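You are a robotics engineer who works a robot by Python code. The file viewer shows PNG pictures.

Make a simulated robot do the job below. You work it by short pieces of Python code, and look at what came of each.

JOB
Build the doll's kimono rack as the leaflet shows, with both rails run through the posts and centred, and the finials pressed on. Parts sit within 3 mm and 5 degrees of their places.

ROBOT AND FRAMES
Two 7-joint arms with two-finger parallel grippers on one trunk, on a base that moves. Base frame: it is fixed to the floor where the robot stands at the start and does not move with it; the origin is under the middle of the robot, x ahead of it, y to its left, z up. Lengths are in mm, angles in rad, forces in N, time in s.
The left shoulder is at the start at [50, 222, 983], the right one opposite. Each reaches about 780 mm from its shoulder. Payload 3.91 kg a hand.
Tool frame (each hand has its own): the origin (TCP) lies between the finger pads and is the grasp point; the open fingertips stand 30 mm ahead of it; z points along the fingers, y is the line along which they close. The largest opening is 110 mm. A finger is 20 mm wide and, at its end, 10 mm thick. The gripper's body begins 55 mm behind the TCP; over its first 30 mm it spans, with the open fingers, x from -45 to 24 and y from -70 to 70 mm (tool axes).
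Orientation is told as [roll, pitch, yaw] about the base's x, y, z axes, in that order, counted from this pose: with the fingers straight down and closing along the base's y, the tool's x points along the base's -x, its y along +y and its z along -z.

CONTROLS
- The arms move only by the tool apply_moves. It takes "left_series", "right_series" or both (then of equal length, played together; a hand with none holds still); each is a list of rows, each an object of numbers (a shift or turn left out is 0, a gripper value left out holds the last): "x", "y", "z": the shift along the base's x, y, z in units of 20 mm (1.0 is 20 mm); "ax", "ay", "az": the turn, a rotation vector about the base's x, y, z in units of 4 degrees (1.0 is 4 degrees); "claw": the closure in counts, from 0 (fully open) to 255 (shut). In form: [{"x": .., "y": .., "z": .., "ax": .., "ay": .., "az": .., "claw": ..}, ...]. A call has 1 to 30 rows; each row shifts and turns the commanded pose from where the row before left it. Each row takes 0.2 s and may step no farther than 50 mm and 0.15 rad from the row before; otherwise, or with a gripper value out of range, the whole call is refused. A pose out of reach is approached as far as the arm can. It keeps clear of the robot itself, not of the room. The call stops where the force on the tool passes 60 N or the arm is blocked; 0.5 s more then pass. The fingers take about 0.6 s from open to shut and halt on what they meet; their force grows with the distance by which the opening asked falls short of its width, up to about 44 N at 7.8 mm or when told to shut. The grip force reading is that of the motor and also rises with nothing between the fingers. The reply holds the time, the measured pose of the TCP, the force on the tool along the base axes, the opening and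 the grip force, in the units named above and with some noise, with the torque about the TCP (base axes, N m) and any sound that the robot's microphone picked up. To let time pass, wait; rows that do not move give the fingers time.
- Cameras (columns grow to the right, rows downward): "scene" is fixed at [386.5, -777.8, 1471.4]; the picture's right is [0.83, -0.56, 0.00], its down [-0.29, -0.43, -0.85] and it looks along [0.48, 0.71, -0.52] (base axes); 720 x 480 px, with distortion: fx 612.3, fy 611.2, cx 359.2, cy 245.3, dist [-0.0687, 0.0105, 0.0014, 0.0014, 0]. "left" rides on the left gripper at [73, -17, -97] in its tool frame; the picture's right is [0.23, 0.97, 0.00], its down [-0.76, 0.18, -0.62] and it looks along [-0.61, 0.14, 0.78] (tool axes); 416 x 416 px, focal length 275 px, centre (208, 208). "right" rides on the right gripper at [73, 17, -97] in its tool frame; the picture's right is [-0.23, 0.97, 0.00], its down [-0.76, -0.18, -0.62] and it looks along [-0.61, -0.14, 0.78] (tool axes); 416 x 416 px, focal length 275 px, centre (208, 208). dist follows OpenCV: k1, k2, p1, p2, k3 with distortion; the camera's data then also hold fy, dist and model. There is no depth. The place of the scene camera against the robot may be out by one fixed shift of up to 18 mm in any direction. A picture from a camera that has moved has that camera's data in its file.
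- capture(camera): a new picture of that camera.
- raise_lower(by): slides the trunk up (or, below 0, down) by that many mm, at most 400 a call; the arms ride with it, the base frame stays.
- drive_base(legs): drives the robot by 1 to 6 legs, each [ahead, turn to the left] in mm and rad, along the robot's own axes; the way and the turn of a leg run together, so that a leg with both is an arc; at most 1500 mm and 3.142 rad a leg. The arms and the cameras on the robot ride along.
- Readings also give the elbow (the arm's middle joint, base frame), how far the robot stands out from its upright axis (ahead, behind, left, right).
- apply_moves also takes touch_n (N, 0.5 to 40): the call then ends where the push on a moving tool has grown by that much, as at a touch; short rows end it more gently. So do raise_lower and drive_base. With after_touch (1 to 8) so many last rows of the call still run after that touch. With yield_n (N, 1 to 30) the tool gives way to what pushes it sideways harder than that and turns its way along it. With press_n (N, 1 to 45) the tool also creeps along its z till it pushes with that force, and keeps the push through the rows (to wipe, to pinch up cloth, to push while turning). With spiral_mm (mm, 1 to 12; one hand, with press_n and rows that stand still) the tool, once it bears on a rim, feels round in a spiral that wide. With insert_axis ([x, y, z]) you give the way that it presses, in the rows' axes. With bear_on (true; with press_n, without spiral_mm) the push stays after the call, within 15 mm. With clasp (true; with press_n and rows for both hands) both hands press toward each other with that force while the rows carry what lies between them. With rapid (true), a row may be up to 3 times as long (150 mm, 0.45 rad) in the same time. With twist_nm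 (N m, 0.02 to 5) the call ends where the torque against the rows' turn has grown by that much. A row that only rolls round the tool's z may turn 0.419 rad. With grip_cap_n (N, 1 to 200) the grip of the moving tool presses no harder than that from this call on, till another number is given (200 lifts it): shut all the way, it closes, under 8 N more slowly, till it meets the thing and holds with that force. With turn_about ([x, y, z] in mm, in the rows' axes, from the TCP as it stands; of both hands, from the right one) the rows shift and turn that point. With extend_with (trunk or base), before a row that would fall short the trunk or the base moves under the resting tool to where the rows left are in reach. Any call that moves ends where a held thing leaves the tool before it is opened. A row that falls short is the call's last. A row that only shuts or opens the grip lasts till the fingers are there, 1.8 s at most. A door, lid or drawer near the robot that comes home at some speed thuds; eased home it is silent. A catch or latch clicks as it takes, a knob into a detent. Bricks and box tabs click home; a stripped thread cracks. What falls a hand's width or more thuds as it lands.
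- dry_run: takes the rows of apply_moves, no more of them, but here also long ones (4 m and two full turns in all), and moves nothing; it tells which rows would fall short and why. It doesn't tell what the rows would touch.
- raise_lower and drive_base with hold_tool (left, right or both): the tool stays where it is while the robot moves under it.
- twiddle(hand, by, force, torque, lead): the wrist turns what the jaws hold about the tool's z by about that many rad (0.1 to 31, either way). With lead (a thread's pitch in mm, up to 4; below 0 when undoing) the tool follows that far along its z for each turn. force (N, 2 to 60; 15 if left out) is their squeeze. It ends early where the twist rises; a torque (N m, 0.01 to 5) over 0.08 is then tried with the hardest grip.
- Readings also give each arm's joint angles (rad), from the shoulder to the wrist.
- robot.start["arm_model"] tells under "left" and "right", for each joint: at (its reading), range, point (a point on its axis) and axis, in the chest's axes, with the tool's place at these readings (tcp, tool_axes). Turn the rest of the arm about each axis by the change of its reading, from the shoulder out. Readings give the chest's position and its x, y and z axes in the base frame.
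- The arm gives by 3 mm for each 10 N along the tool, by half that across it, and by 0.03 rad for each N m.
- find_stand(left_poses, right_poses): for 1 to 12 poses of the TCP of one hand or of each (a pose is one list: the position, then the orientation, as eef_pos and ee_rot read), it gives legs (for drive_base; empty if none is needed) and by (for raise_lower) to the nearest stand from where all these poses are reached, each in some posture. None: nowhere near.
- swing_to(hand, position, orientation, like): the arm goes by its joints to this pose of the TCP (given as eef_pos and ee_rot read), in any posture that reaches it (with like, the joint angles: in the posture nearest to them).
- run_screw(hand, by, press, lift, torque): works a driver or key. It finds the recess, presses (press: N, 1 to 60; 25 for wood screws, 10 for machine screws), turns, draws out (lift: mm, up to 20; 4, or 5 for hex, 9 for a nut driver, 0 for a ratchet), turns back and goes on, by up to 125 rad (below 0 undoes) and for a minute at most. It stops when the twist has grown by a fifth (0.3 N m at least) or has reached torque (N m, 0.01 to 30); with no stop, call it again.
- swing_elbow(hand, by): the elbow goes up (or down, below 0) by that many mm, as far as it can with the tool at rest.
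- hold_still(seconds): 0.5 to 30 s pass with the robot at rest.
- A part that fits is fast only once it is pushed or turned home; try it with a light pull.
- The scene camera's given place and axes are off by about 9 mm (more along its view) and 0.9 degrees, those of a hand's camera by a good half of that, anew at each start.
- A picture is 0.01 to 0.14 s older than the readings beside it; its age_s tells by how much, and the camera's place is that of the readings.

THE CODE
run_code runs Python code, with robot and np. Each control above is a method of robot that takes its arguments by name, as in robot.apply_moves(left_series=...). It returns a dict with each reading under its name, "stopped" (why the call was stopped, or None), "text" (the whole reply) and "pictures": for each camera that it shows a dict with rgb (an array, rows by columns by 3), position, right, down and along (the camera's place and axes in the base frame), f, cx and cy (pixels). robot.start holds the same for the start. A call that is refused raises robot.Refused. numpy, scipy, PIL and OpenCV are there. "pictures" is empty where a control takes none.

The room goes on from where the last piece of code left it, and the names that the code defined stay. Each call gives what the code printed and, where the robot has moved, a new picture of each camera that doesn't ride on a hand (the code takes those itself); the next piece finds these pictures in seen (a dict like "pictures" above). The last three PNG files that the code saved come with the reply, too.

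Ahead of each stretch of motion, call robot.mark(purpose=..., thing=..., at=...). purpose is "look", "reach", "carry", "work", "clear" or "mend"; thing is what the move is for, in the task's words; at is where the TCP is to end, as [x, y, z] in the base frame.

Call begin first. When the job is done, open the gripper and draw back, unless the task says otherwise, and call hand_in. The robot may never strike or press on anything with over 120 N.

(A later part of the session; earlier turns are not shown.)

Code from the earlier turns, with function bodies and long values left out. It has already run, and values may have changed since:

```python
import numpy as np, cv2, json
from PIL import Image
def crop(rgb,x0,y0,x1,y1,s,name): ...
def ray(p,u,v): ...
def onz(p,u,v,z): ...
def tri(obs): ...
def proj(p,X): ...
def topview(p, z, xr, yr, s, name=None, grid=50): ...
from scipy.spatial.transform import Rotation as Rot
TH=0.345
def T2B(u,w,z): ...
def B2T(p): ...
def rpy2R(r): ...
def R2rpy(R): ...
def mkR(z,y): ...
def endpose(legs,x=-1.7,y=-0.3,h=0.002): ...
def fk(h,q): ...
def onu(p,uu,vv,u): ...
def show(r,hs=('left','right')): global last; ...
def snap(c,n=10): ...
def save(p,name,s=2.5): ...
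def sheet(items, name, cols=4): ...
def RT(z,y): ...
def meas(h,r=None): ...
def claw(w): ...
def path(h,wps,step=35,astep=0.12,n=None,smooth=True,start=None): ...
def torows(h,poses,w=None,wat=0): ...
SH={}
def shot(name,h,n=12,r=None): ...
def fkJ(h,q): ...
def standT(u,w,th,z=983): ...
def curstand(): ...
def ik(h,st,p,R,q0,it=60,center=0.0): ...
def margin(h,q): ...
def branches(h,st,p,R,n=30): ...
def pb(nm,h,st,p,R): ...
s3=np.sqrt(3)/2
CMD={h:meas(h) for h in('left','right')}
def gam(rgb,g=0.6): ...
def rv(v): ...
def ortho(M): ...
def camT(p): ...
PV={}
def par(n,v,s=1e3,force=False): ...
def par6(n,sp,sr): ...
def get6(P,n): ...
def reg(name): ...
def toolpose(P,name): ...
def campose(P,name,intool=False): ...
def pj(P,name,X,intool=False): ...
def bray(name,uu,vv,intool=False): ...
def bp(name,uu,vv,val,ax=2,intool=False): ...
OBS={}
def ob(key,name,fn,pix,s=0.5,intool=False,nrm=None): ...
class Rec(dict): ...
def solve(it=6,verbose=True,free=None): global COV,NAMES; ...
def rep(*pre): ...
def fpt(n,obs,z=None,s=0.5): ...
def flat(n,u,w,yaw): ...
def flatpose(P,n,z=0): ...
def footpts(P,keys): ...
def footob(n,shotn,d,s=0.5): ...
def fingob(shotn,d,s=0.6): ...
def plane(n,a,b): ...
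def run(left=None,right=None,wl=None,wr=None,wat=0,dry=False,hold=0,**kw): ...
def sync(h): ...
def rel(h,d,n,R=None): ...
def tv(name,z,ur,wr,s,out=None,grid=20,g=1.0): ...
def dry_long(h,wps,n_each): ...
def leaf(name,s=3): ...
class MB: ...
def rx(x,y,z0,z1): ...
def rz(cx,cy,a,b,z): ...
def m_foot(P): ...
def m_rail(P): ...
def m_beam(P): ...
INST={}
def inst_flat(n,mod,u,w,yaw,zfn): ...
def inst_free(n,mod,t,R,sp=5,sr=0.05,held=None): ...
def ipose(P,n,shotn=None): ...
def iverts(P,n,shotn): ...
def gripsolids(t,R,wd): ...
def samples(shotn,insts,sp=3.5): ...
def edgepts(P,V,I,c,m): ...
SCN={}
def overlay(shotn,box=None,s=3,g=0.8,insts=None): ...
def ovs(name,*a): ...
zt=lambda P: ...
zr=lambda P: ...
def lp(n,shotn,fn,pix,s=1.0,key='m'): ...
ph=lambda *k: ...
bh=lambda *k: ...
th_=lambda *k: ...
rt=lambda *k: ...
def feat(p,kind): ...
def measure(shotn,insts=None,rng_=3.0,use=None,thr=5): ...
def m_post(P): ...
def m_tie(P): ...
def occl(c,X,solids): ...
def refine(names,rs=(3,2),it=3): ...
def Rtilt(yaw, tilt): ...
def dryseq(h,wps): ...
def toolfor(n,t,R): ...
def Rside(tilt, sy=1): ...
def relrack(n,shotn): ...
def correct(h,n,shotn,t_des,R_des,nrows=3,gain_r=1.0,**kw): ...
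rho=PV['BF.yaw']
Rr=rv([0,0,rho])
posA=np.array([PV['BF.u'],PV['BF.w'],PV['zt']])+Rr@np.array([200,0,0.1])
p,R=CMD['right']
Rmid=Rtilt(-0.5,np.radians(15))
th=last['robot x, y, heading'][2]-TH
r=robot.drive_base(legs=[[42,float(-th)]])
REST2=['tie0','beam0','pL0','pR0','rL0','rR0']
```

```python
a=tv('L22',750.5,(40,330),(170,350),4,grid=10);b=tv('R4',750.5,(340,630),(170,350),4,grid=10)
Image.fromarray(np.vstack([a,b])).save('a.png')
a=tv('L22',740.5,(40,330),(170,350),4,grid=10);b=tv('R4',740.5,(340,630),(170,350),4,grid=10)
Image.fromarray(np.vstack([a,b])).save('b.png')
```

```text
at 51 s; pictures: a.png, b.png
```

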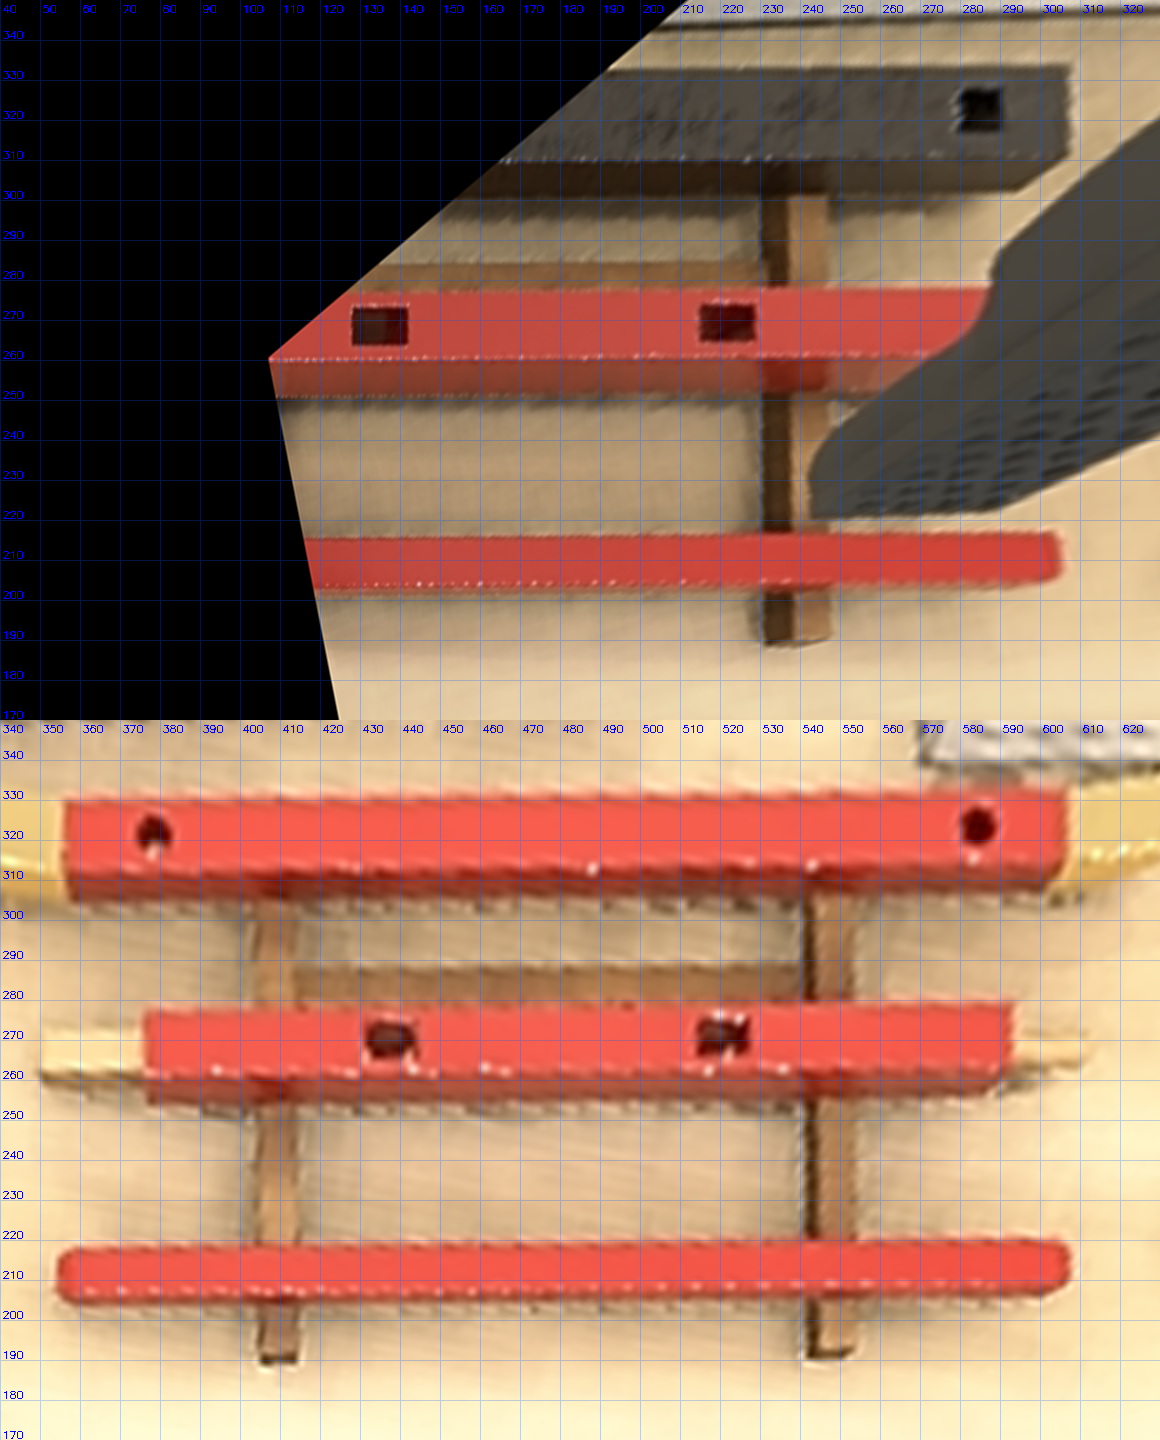

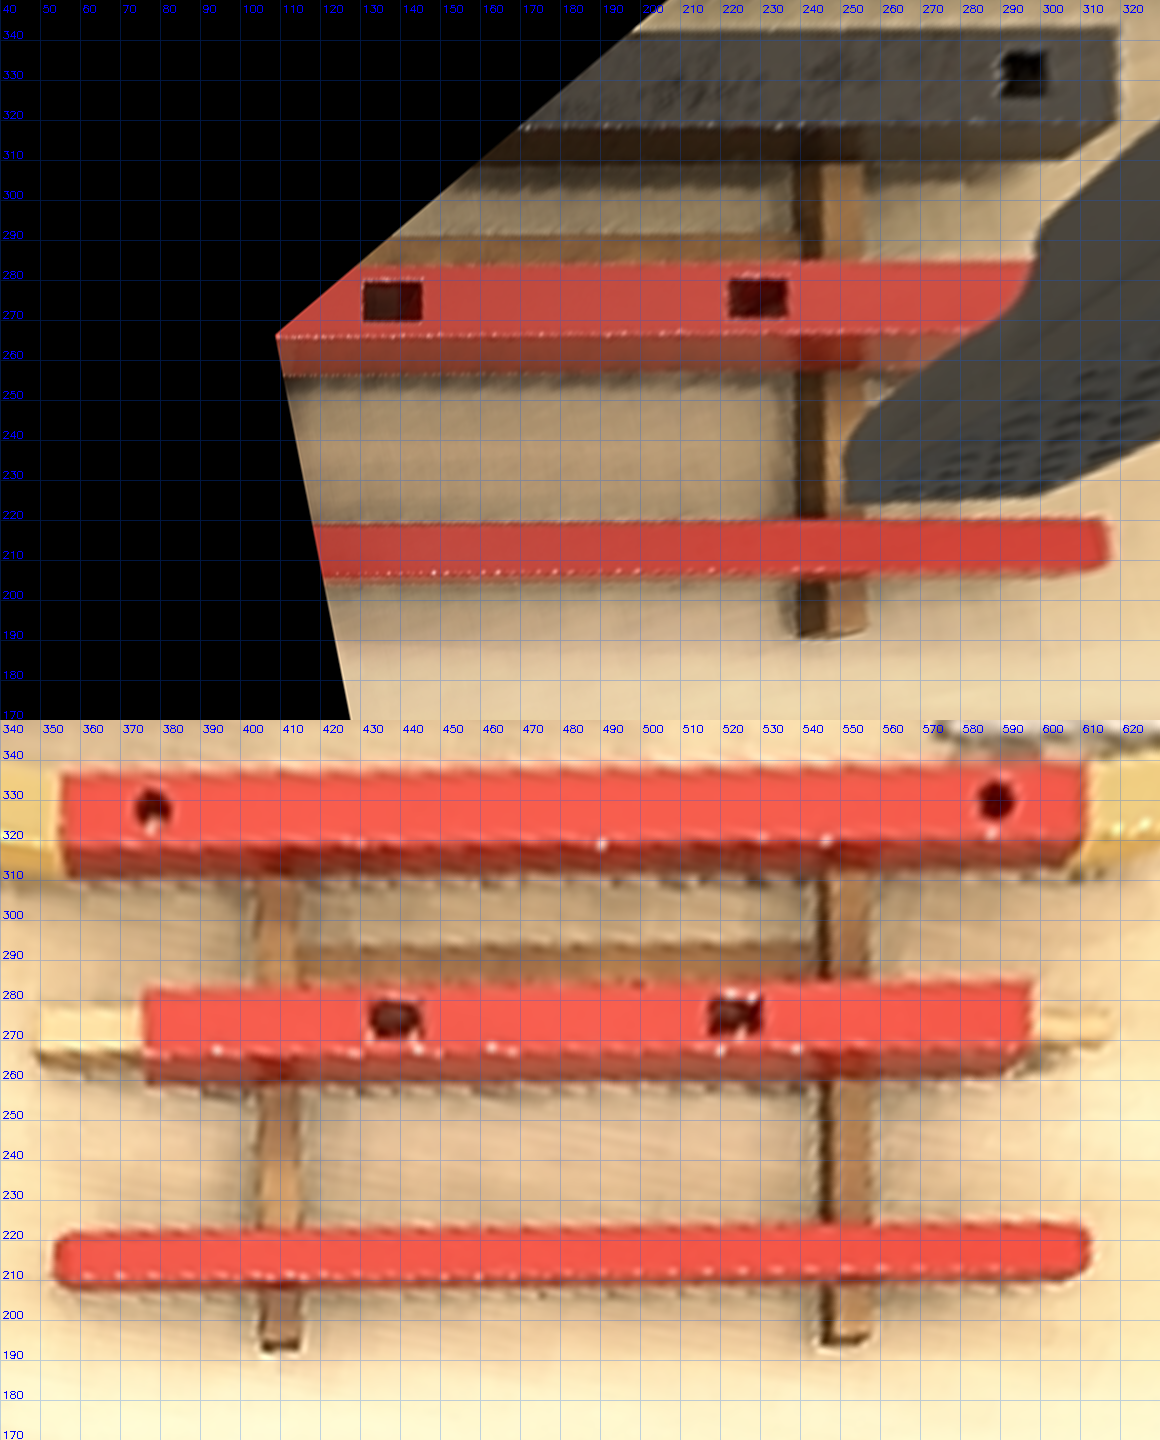

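```python
CMD['left']=toolpose(PV,'L22');CMD['right']=toolpose(PV,'R14')
def onpart(n,loc,Rloc):
    t,R=ipose(PV,n);return t+R@np.array(loc,float),R@Rloc
gT,RTg=onpart('tie0',[-44,0,33.3],Rside(np.radians(12)))
gP,RPg=onpart('pR0',[42,0,25],Rside(np.radians(-30)))
print(gT,gP)
pl=path('left',[(gT+[-6,-14,55],RTg),(gT+[-3,0,26],RTg)],n=11)
pr=path('right',[(gP+[16,-14,50],RPg),(gP+[8,0,26],RPg)],n=11)
t=run(left=pl,right=pr,dry=True)
if 'fall short' not in t:
    run(left=pl,right=pr,wl=40,wr=36)
    shot('R15','right');reg('R15');shot('L23','left');reg('L23')
    for n in('R15','L23'): SCN[n]=(REST2,None)
    refine(['R15','L23'],(3,2));rep('tie','post','pR0','dR15','dL23')
    ovs('a.png',('L23',None,3),('R15',None,3))
```

```text
[128.9 311.3 783.6] [418.3 261.7 783.1]
dry 11 rows: every row is in reach
t 53.2 stopped: None
left T [125.6 311.7 808.5] z [0.208, -0.0, -0.978] y [-0.007, 1.0, -0.002] F [ 0.5 -0.1  0. ] Tq [0.02, -0.02, -0.01] w 39.8 g 0.0 
   elbow [ -11.    42.7 1042. ] q [1.374, 0.661, -1.55, 1.077, 1.677, -1.325, -1.176]
right T [425.7 262.2 810.4] z [-0.501, -0.006, -0.865] y [-0.016, 1.0, 0.002] F [-0.6 -0.3 -1. ] Tq [0.02, 0.0, -0.01] w 35.5 g 0.1 
   elbow [707.1  45.9 965.1] q [1.068, 0.44, -1.143, 1.33, -1.667, 1.283, -0.862]
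  * left joints allow a turn about the tool's z of [1.745, -4.189]
  * right joints allow a turn about the tool's z of [3.84, -2.094]
   err left [-0.3  0.4 -1.1] [-2.  -0.6 -1.3]
   err right [-0.6  0.5  1.3] [1.7 1.4 5.2]
{'tab2@S': 3.4, 'tab2@R1': 1.9, 'etie0@R3': 2.0, 'erL0@R3': 1.5, 'erL0@L0': 1.3, 'erR0@L0': 1.9, 'epL0@S': 1.4, 'eB0@L3': 1.7, 'eB2@L9': 1.3, 'eB3@L10': 1.5, 'etie0@L15': 2.0, 'ebeam0@L15': 1.7, 'epL0@L15': 2.0, 'epR0@L15': 1.4, 'erR0@L17': 2.0, 'epL0@R7': 1.6, 'erR0@L18': 1.9, 'erR0@L19': 1.8, 'erR0@L20': 2.2, 'eAF@R13': 1.4, 'erR0@L21': 2.1, 'ebeam0@L22': 1.8}
tie.H=11.39(0.06)  tie.L=241.86(0.24)  tie.W=21.73(0.08)  tie.hh=5.18(0.03)  tie0.u=172.83(0.19)  tie0.w=311.59(0.20)  tie0.yaw=0.0098(0.0008)
post.L=209.72(0.17)  post.dl=26.02(3.00)  post.dr=3.51(0.06)  post.h1=59.82(0.09)  post.h2=139.77(0.14)  post.ha=6.41(0.03)  post.hb=4.38(0.03)  post.s=7.75(0.01)  post.tl=25.90(0.09)  post.ts=4.87(0.03)
pR0.u=376.12(0.17)  pR0.w=261.42(0.18)  pR0.yaw=0.0110(0.0008)
dR15.rx=-0.0001(0.0008)  dR15.ry=-0.0003(0.0009)  dR15.rz=-0.0003(0.0007)  dR15.x=0.38(0.26)  dR15.y=0.41(0.22)  dR15.z=-1.13(0.24)
dL23.rx=0.0009(0.0008)  dL23.ry=-0.0004(0.0008)  dL23.rz=0.0009(0.0006)  dL23.x=0.78(0.21)  dL23.y=-0.13(0.20)  dL23.z=-0.67(0.20)
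at 53 s; pictures: scene, a.png
```

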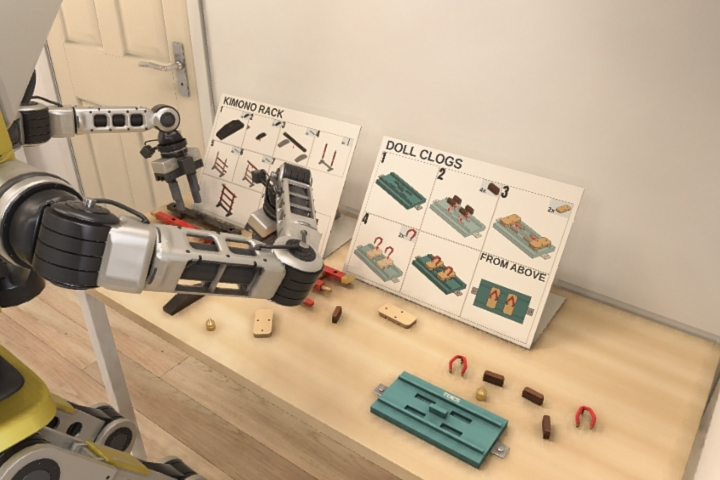

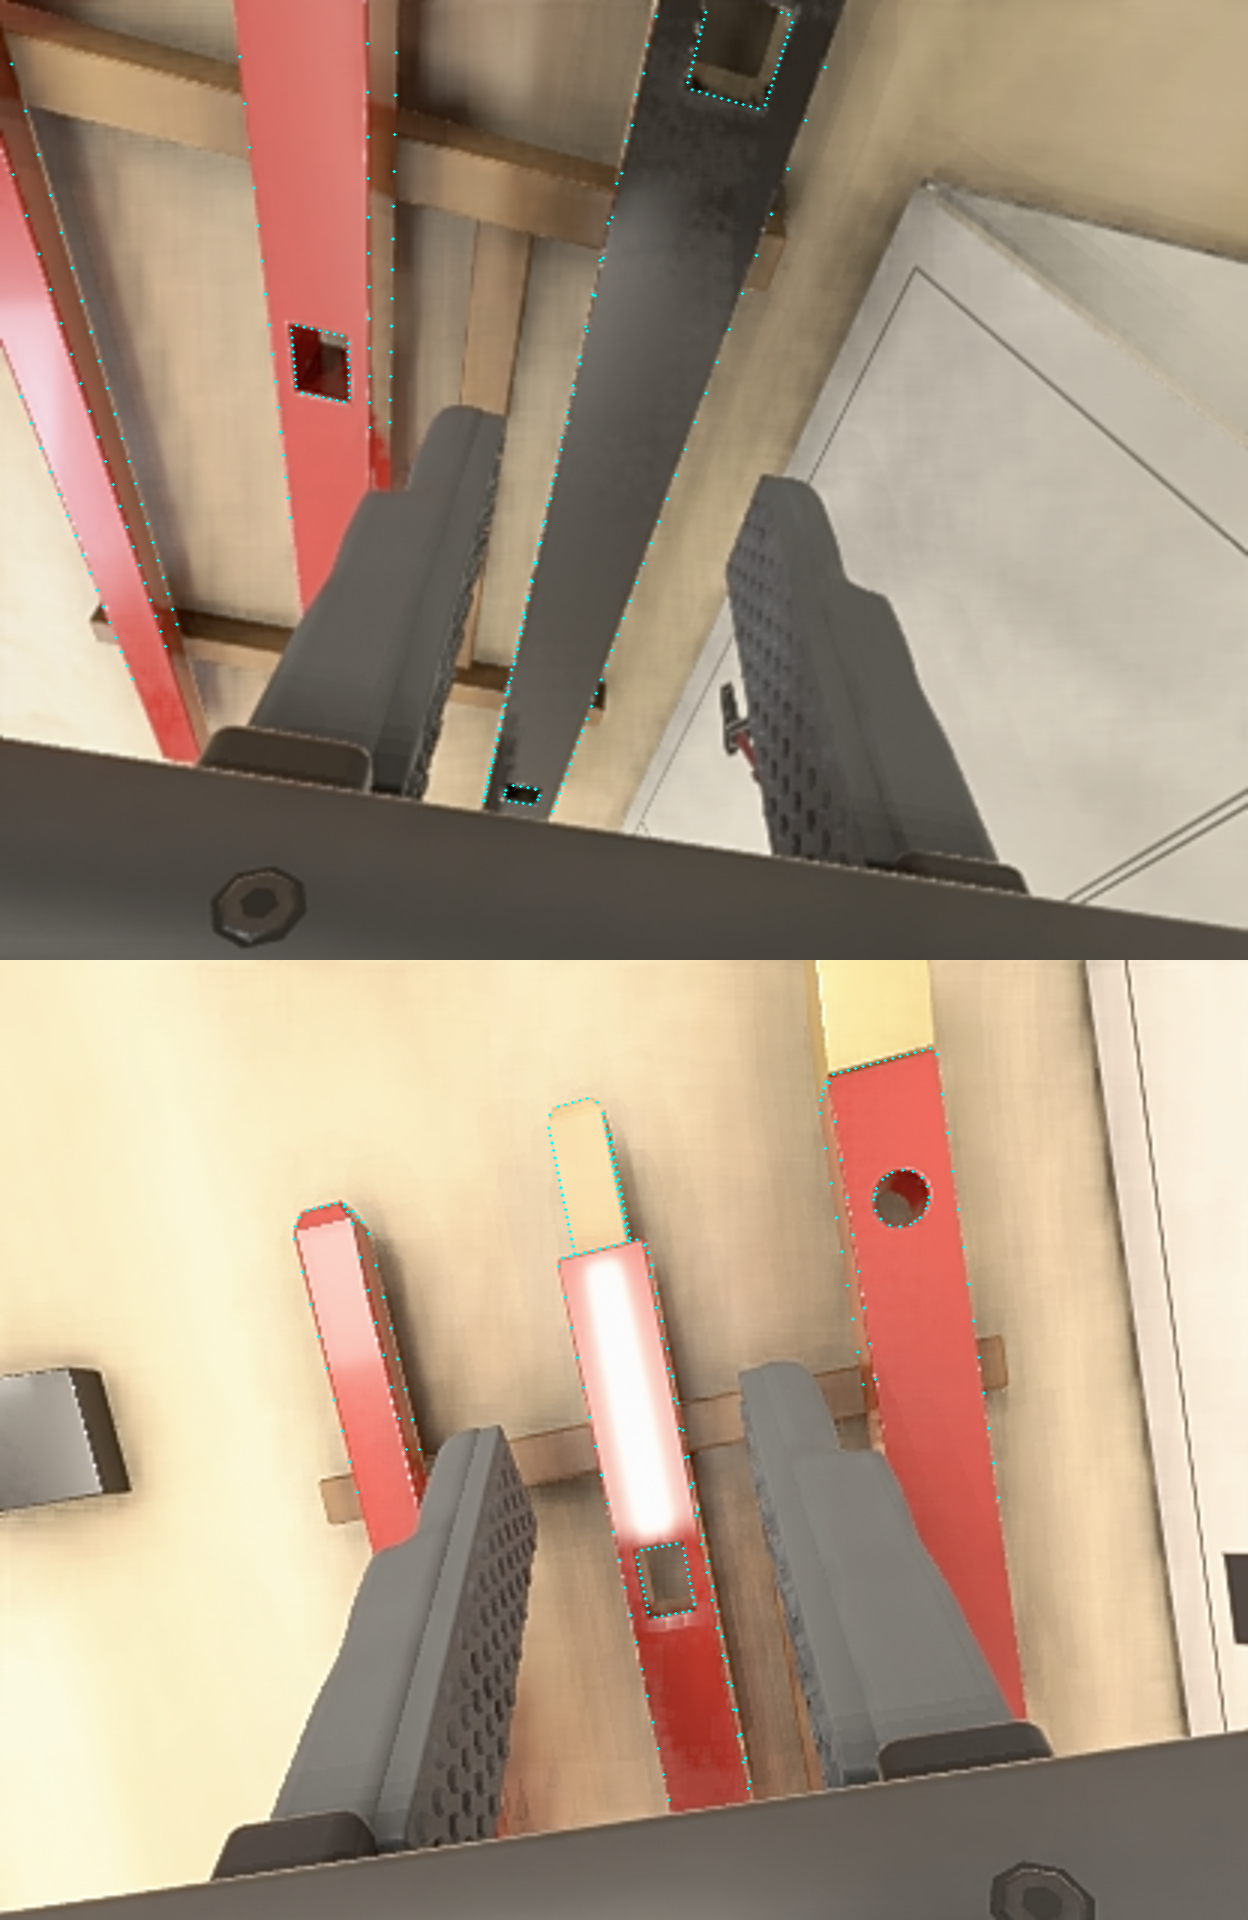

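```python
L23=SH['L23'];R15=SH['R15']
sheet([(gam(L23['rgb'],0.5),246,22,25,12),(gam(L23['rgb']),107,121,25,12),(R15['rgb'],193,58,25,12),(R15['rgb'],110,90,25,12),(R15['rgb'],300,79,25,12),(R15['rgb'],221,207,25,12)],'b.png',3)
run(left=path('left',[(gT+[0,0,0.5],RTg)],n=4),right=path('right',[(gP,RPg)],n=4))
shot('R16','right');reg('R16');shot('L24','left');reg('L24')
for n in('R16','L24'): SCN[n]=(REST2,None)
refine(['R16','L24'],(3,2));print(toolpose(PV,'L24')[0]-gT,toolpose(PV,'R16')[0]-gP)
ovs('a.png',('L24',None,2),('R16',None,2))
```

```text
t 54.3 stopped: None
left T [129.8 312.6 783.1] z [0.208, 0.002, -0.978] y [-0.008, 1.0, 0.0] F [ 0.7 -0.9 -0.6] Tq [-0.01, 0.01, -0.02] w 39.8 g 0.1 
   elbow [  -7.4   47.7 1033.4] q [1.326, 0.635, -1.55, 1.037, 1.662, -1.281, -1.194]
right T [417.  262.9 782.6] z [-0.499, -0.006, -0.867] y [-0.016, 1.0, 0.003] F [ 0.1 -0.4  0.2] Tq [-0.01, 0.01, -0.01] w 35.5 g 0.1 
   elbow [695.9  41.2 957.9] q [1.035, 0.401, -1.166, 1.274, -1.691, 1.234, -0.892]
  * left joints allow a turn about the tool's z of [1.745, -4.189]
  * right joints allow a turn about the tool's z of [3.84, -2.094]
   err left [ 0.9  1.3 -1. ] [ 0.  -0.6 -0.9]
   err right [-1.3  1.1 -0.5] [ 2.6 -1.6  5.7]
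{'tab2@S': 3.4, 'tab2@R1': 2.0, 'etie0@R3': 2.0, 'erL0@R3': 1.5, 'erL0@L0': 1.3, 'erR0@L0': 1.9, 'epL0@S': 1.4, 'eB0@L3': 1.7, 'eB2@L9': 1.3, 'eB3@L10': 1.5, 'etie0@L15': 2.0, 'ebeam0@L15': 1.7, 'epL0@L15': 2.0, 'epR0@L15': 1.4, 'erR0@L17': 2.1, 'epL0@R7': 1.6, 'erR0@L18': 1.9, 'erR0@L19': 1.8, 'erR0@L20': 2.2, 'eAF@R13': 1.4, 'erR0@L21': 2.1, 'ebeam0@L22': 1.8, 'erL0@L22': 1.3, 'erR0@R16': 1.4}
[ 1.4  0.7 -0.9] [-1.4  0.9 -0.8]
at 54 s; pictures: scene, b.png, a.png
```

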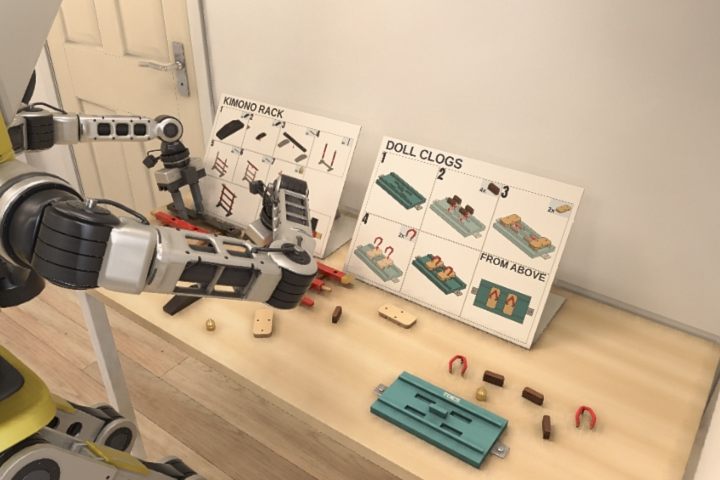

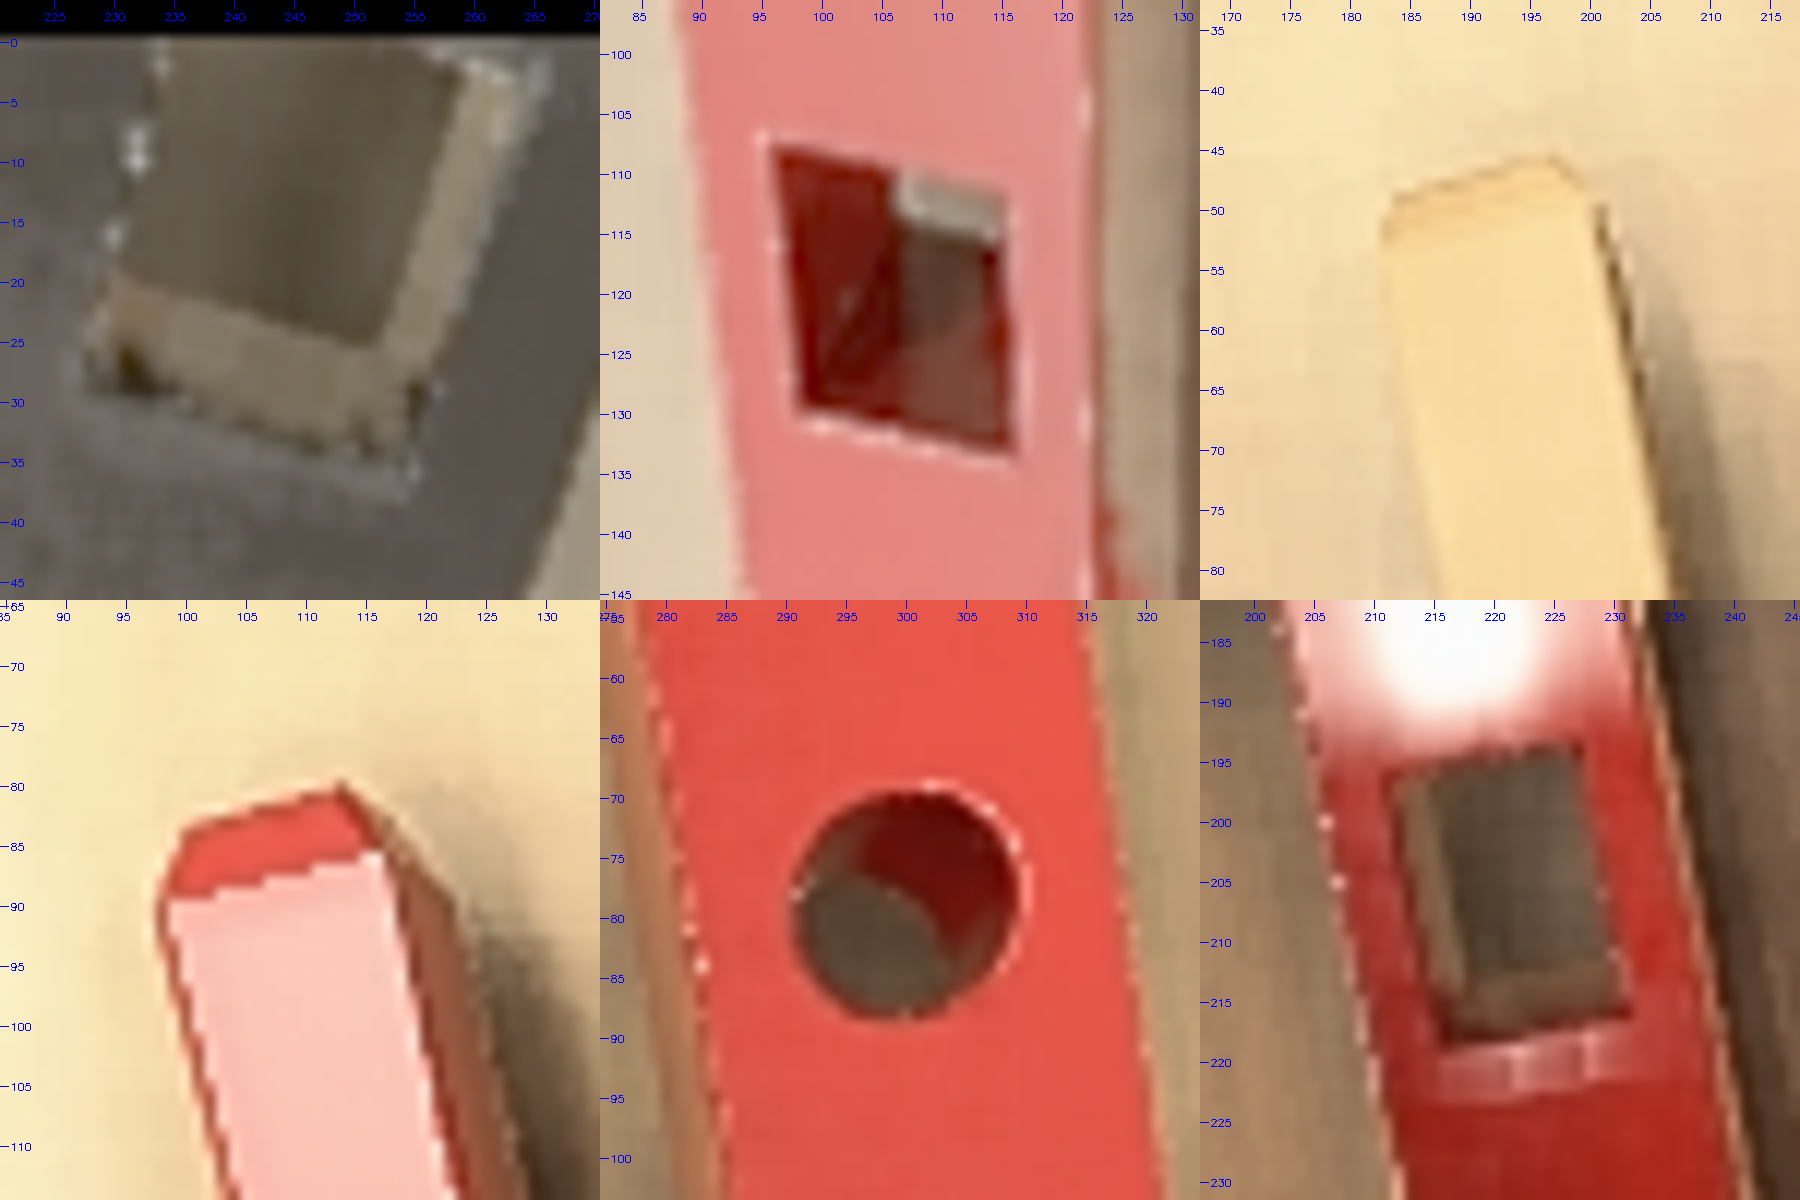

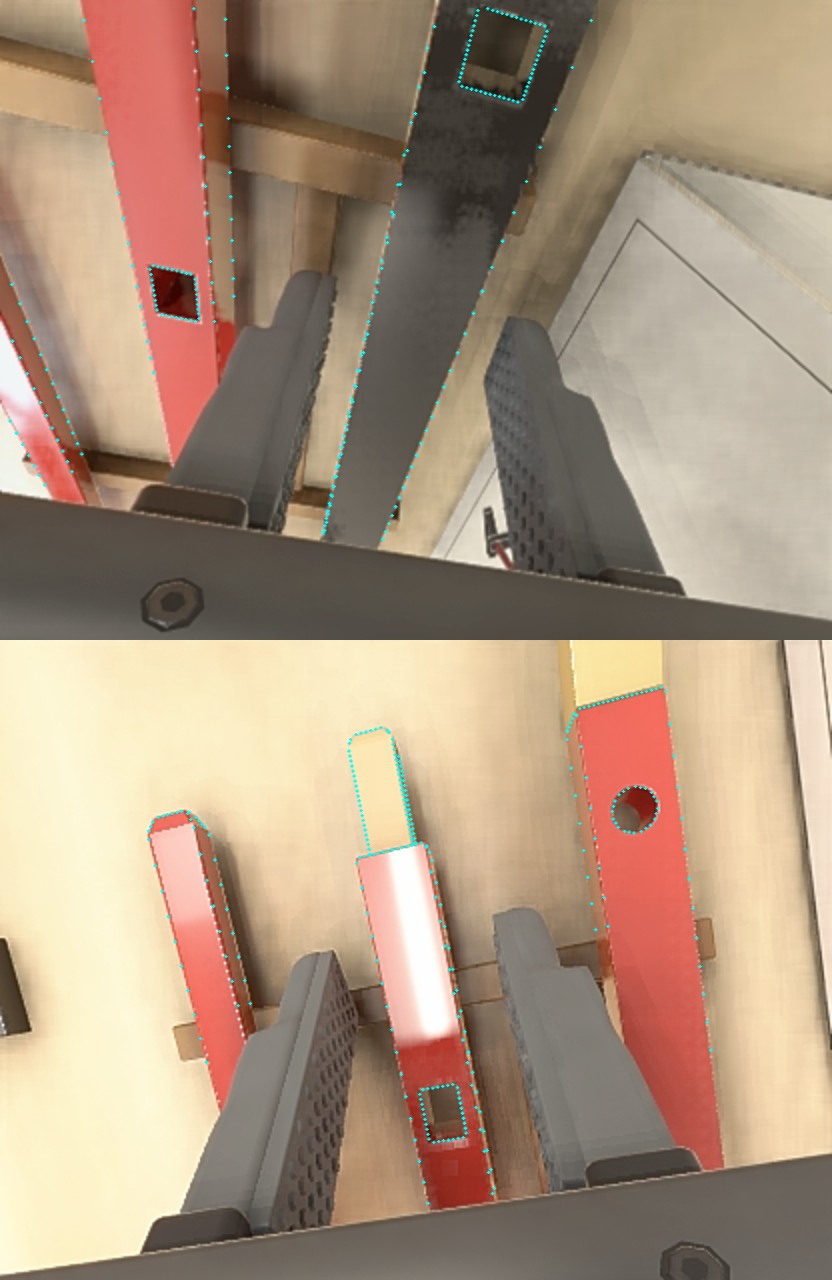

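```python
run(left=rel('left',[0,0,0],1),right=rel('right',[0,0,0],1),wl=0,wr=0)
shot('R17','right');reg('R17');shot('L25','left');reg('L25')
def grab(new,old,shotn,h,yaxis=1,sr=(0.006,0.006,0.006)):
    t,R=toolpose(PV,shotn);a,A=ipose(PV,old);loc=R.T@(a-t);M=R.T@A
    ax=M[:,yaxis]*np.sign(M[1,yaxis]);D=rv(np.cross(ax,[0,1,0]));tip=np.array([0,0,22.])
    loc=tip+D@(loc-tip);loc[1]=0
    # params act about the grip point
    inst_free(new,INST[old][0],[0,0,0],np.eye(3),sp=(0.7,0.2,0.7),sr=sr,held=h);M=D@M
    def f(P): d,E=get6(P,new);return tip+d+E@(loc-tip),E@M
    INST[new]=(INST[old][0],f,h)
grab('tieH','tie0','L25','left');grab('pRH','pR0','R17','right')
SCN['L25']=(['tieH','pL0','rL0'],None);SCN['R17']=(['pRH','rR0','beam0'],None)
refine(['L25','R17'],(3,2));rep('tieH','pRH')
rho=np.arctan2(PV['AF.w']-PV['BF.w'],PV['AF.u']-PV['BF.u']);mid=np.array([(PV['AF.u']+PV['BF.u'])/2,(PV['AF.w']+PV['BF.w'])/2,PV['zt']+PV['foot.H']])
tT,RTp=toolfor('tieH',mid,rv([0,0,rho]));print(rho,mid,tT)
# plan the post's turn
p,R=CMD['right'];RPr=rv([0,0,rho])@RT([-s3,0,-.5],[0,-1,0])
Rm=RT([-.5,0,-s3],[0,1,0])
for sgn in(1,-1):
    axis=np.array([-1,0,-1])/np.sqrt(2)
    wps=[(p+[8,-10,45],R,2)]+[(np.array([440+60*f,240-130*f,840+50*f]),rv(sgn*axis*np.pi*f)@Rm,4) for f in(0.25,0.5,0.75,1)]+[([409,88,840],RPr,3)]
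    dryseq('right',wps)
    for w in wps[:-1]:
        a,A=INST['pRH'][1](PV);print('   tip',w[0]+w[1]@(a+A@[-26,0,0]),'top',w[0]+w[1]@(a+A@[236,0,0]),'cam',w[0]+w[1]@[73,17,-97])
```

```text
t 54.9 stopped: None
left T [129.6 312.5 783.4] z [0.21, 0.002, -0.978] y [-0.008, 1.0, 0.0] F [ 0.4 -0.   0.4] Tq [0.02, -0.04, 0.0] w 20.5 g 44.4 
   elbow [  -6.8   44.9 1028.6] q [1.326, 0.635, -1.55, 1.038, 1.663, -1.283, -1.194]
right T [417.3 262.8 782.5] z [-0.497, -0.003, -0.868] y [-0.01, 1.0, 0.003] F [ 0.3 -1.6 -0.6] Tq [-0.01, -0.03, -0.04] w 14.9 g 44.0 
   elbow [703.2  41.6 953.4] q [1.033, 0.403, -1.166, 1.278, -1.695, 1.232, -0.883]
  * left_mean force [0.25, -0.11, -0.32]
  * right_mean force [0.01, 0.24, -0.27]
  * left joints allow a turn about the tool's z of [1.745, -4.189]
  * right joints allow a turn about the tool's z of [3.84, -2.094]
   err left [ 0.7  1.2 -0.7] [ 0.  -2.6 -0.9]
   err right [-1.   1.  -0.6] [ 2.6 -3.6 -0.3]
{'tab2@S': 3.5, 'tab2@R1': 2.0, 'etie0@R3': 2.0, 'erL0@R3': 1.5, 'erL0@L0': 1.3, 'erR0@L0': 1.9, 'epL0@S': 1.4, 'eB0@L3': 1.7, 'eB2@L9': 1.3, 'eB3@L10': 1.5, 'etie0@L15': 2.0, 'ebeam0@L15': 1.7, 'epL0@L15': 2.0, 'epR0@L15': 1.4, 'erR0@L17': 2.1, 'epL0@R7': 1.6, 'erR0@L18': 1.9, 'erR0@L19': 1.8, 'erR0@L20': 2.2, 'eAF@R13': 1.4, 'erR0@L21': 2.1, 'ebeam0@L22': 1.9, 'erL0@L22': 1.3, 'erR0@R16': 1.4}
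tieH.rx=-0.0143(0.0046)  tieH.ry=-0.0024(0.0052)  tieH.rz=0.0037(0.0019)  tieH.x=0.29(0.18)  tieH.y=0.04(0.12)  tieH.z=0.37(0.42)
pRH.rx=0.0003(0.0046)  pRH.ry=0.0026(0.0044)  pRH.rz=0.0001(0.0031)  pRH.x=0.30(0.17)  pRH.y=-0.06(0.10)  pRH.z=-0.25(0.32)
-0.009902121562773415 [284.2  89.3 760.5] [241.3  90.  793.7]
[2, 6, 10, 14, 18, 21] every row is in reach
   tip [359.5 251.  804.6] top [621.4 253.8 803.2] cam [411.4 268.6 948.6]
   tip [394.5 229.1 822.7] top [617.9  97.4 859.9] cam [468.6 287.1 944.7]
   tip [424.8 205.7 819.9] top [555.1  19.4 950.2] cam [534.9 270.6 905.9]
   tip [455.2 164.2 817.1] top [ 492.3   32.5 1040.5] cam [594.2 198.1 874.1]
   tip [476.5 110.1 823.2] top [ 475.1  110.  1085.2] cam [620.5  93.  875.3]
[2, 6, 10, 14, 18, 21] right hand would fall short: row 14, 15, 16, 17, 18, 19, 20, 21 (row 14: joint 7 at its end (1 is at the shoulder); short by 4.0 mm and 0.122 rad; another posture of the arm reaches the last pose; with extend_with the robot looks for a place from which the rows are in reach)
   tip [359.5 251.  804.6] top [621.4 253.8 803.2] cam [411.4 268.6 948.6]
   tip [394.6 185.8 822.7] top [618.  317.5 859.8] cam [451.6 151.9 961.7]
   tip [424.9 144.3 819.8] top [555.2 330.6 950.1] cam [510.9  79.4 929.9]
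   tip [455.2 120.9 817. ] top [ 492.4  252.6 1040.4] cam [577.2  62.9 891.1]
   tip [476.5 110.1 823.2] top [ 475.1  110.  1085.2] cam [620.5  93.  875.3]
at 55 s; pictures: scene
```

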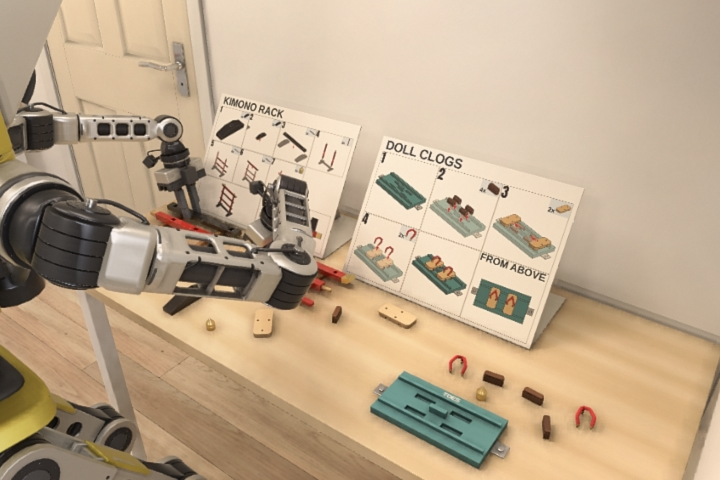

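```python
p,R=CMD['right'];axis=np.array([-1,0,-1])/np.sqrt(2);end=np.array([472,88,852.])
pr=path('right',[(p+[6,-4,22],R)],n=2,smooth=False)
fs=np.cumsum([0.5]+[1]*21+[0.6]);fs/=fs[-1]
s0=pr[-1][0]
for f in fs:
    pos=s0+(end-s0)*f+np.array([28,-10,38])*np.sin(np.pi*min(1,f*1.0))**0.8
    Dm=rv(f*Rot.from_matrix(RPr@(rv(axis*np.pi)@R).T).as_rotvec())
    pr.append((pos,Dm@rv(axis*np.pi*f)@R))
p,R=CMD['left']
pl=path('left',[(p+[0,-3,22],R)],n=2,smooth=False);pl+=path('left',[(p+[10,-30,38],R),(tT+[-6,14,24],RTp)],n=18,start=pl[-1]);pl+=path('left',[(tT+[0,0,12],RTp),(tT+[0,0,4],RTp)],n=5,start=pl[-1])
a,A=INST['pRH'][1](PV);b,B=INST['tieH'][1](PV);dm=[]
for (x,X),(y,Y) in zip(pr,pl):
    P1=np.array([x+X@(a+A@[s_,0,0]) for s_ in np.linspace(-26,236,20)]);P2=np.array([y+Y@(b+B@[s_,0,6]) for s_ in np.linspace(-121,121,20)])
    dm.append((np.linalg.norm(P1[:,None]-P2[None],axis=2).min().round(),P1[:,2].min().round()))
print(len(pr),len(pl),np.array(dm).T)
t=run(left=pl,right=pr,dry=True)
if 'fall short' not in t and min(d for d,_ in dm)>30:
    robot.mark(purpose='carry',thing='black tie bar onto the feet',at=list(map(float,T2B(*tT))))
    run(left=pl,right=pr)
    shot('R18','right');reg('R18');shot('L26','left');reg('L26');SH['R18']['other']='L26';SH['L26']['other']='R18'
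    SCN['L26']=(['tieH','AF','BF','rL0','pL0'],None);SCN['R18']=(['pRH','tieH','AF','BF','rL0','pL0'],None)
    ovs('a.png',('L26',None,3),('R18',None,3))
```

```text
25 25 [[ 81.  83.  84.  83.  82.  80.  78.  78.  78.  78.  78.  79.  79.  78.
   78.  76.  74.  72.  69.  65.  61.  57.  53.  49.  46.]
 [769. 780. 786. 795. 802. 808. 812. 816. 819. 821. 822. 823. 822. 821.
  820. 818. 815. 812. 809. 806. 802. 798. 794. 789. 785.]]
dry 25 rows: every row is in reach
t 60.3 stopped: None
left T [241.2  90.5 799. ] z [0.208, -0.016, -0.978] y [0.007, 1.0, -0.015] F [-0.2 -0.2 -0.8] Tq [0.01, -0.0, -0.02] w 20.5 g 44.2 
   elbow [ -63.    -1.2 1042.5] q [1.347, 0.892, -1.703, 2.15, 1.36, -1.199, -0.3]
right T [470.8  86.7 851.8] z [-0.868, 0.006, -0.497] y [-0.008, -1.0, 0.002] F [-1.3 -0.4 -1.2] Tq [-0.03, -0.02, -0.01] w 14.9 g 43.8 
   elbow [858.2 -95.5 982. ] q [0.721, 1.107, -1.112, 2.114, -1.168, 0.73, 2.077]
  * left joints allow a turn about the tool's z of [2.618, -3.316]
  * right joints allow a turn about the tool's z of [1.047, -5.061]
   err left [-0.1  0.5  1.3] [ 0.1 -0.6  2. ]
   err right [-1.2 -1.3 -0.2] [-2.4  3.8  1.4]
at 60 s; pictures: scene, a.png
```

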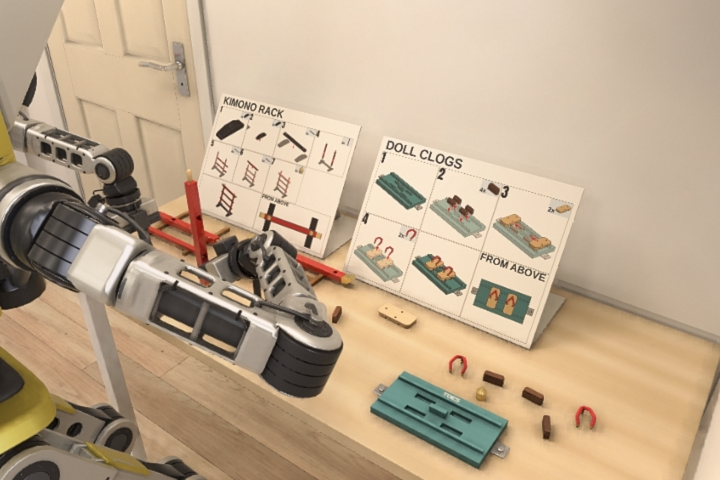

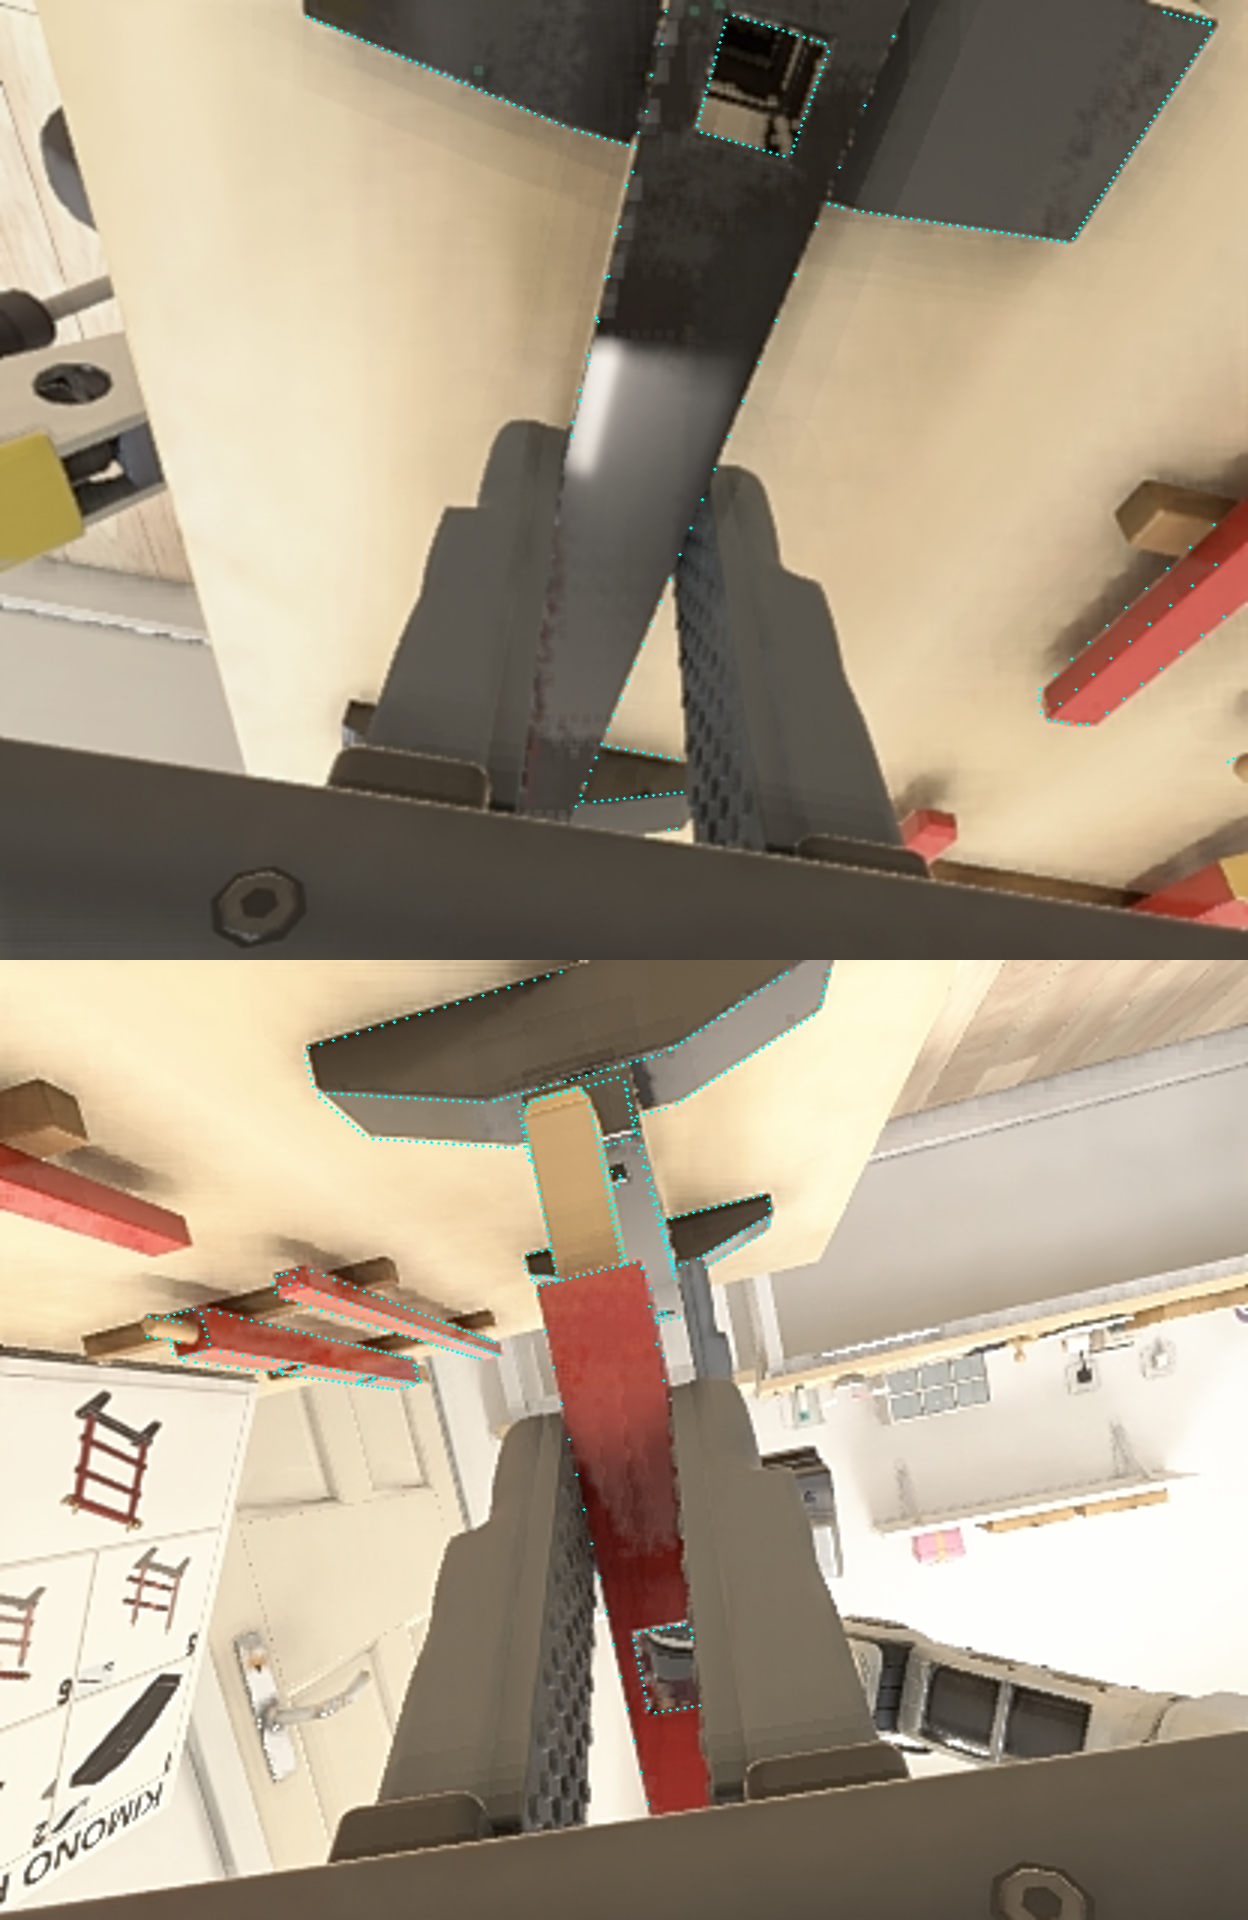

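```python
_solve=solve
def solve(it=6,verbose=True,free=None):
    _solve(it,False)
    if verbose:
        bad={k:round(float(np.sqrt(np.mean(f(PV)**2))),1) for k,f in OBS.items()};bad={k:v for k,v in bad.items() if v>1.5 and k.split('@')[-1] in RECENT}
        if bad: print(bad)
RECENT=[]
def refine(names,rs=(3,2),it=3):
    RECENT[:]=names
    for i,rr in enumerate(rs):
        for n in names: measure(n,rng_=rr)
        solve(it,verbose=i==len(rs)-1)
def holes(n,shotn):
    t,R=ipose(PV,n,shotn)
    for sx,f in((-1,'BF'),(1,'AF')): print(f,np.round(t+R@[sx*100,0,0]-[PV[f+'.u'],PV[f+'.w'],PV['zt']+PV['foot.H']],2).tolist(),end='  ')
    print('rot',np.round(Rot.from_matrix(R).as_rotvec(),4).tolist())
refine(['L26','R18']);rep('tieH','pRH','AF','BF','zt');holes('tieH','L26')
```

```text
{'etieH@R18': 1.7}
tieH.rx=-0.0086(0.0043)  tieH.ry=-0.0029(0.0019)  tieH.rz=0.0035(0.0014)  tieH.x=0.26(0.16)  tieH.y=-0.08(0.10)  tieH.z=0.32(0.31)
pRH.rx=0.0025(0.0042)  pRH.ry=-0.0004(0.0039)  pRH.rz=0.0022(0.0028)  pRH.x=0.34(0.15)  pRH.y=-0.06(0.09)  pRH.z=-0.20(0.29)
AF.u=383.71(0.16)  AF.w=88.44(0.15)  AF.yaw=-0.0147(0.0011)
BF.u=184.85(0.14)  BF.w=90.32(0.14)  BF.yaw=-0.0140(0.0008)
zt=740.69(0.23)
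BF [-0.54, 0.25, 4.34]  AF [0.59, 0.1, 4.38]  rot [-0.0058, -0.0002, -0.0102]
at 60 s; pictures: none, as the robot has not moved
```

```python
run(left=rel('left',[0,-0.15,-4.3],3))
shot('R19','right');reg('R19');shot('L27','left');reg('L27');SH['R19']['other']='L27';SH['L27']['other']='R19'
SCN['L27']=SCN['L26'];SCN['R19']=SCN['R18']
refine(['L27','R19']);holes('tieH','L27')
ovs('a.png',('L27',(90,0,416,100),5),('R19',(90,0,290,110),6))
```

```text
t 61.3 stopped: None
left T [241.9  88.1 794.4] z [0.208, -0.016, -0.978] y [0.007, 1.0, -0.015] F [-0.4 -0.3 -0.8] Tq [0.02, 0.05, -0.02] w 20.5 g 43.9 
   elbow [ -64.7   -4.2 1037. ] q [1.339, 0.892, -1.709, 2.149, 1.347, -1.192, -0.298]
  * left joints allow a turn about the tool's z of [2.618, -3.316]
   err left [ 0.6 -1.8  1. ] [ 0.1 -0.6  2. ]
BF [-0.44, -0.83, 0.4]  AF [0.67, -1.08, 0.16]  rot [-0.0073, 0.0012, -0.0105]
at 61 s; pictures: scene, a.png
```

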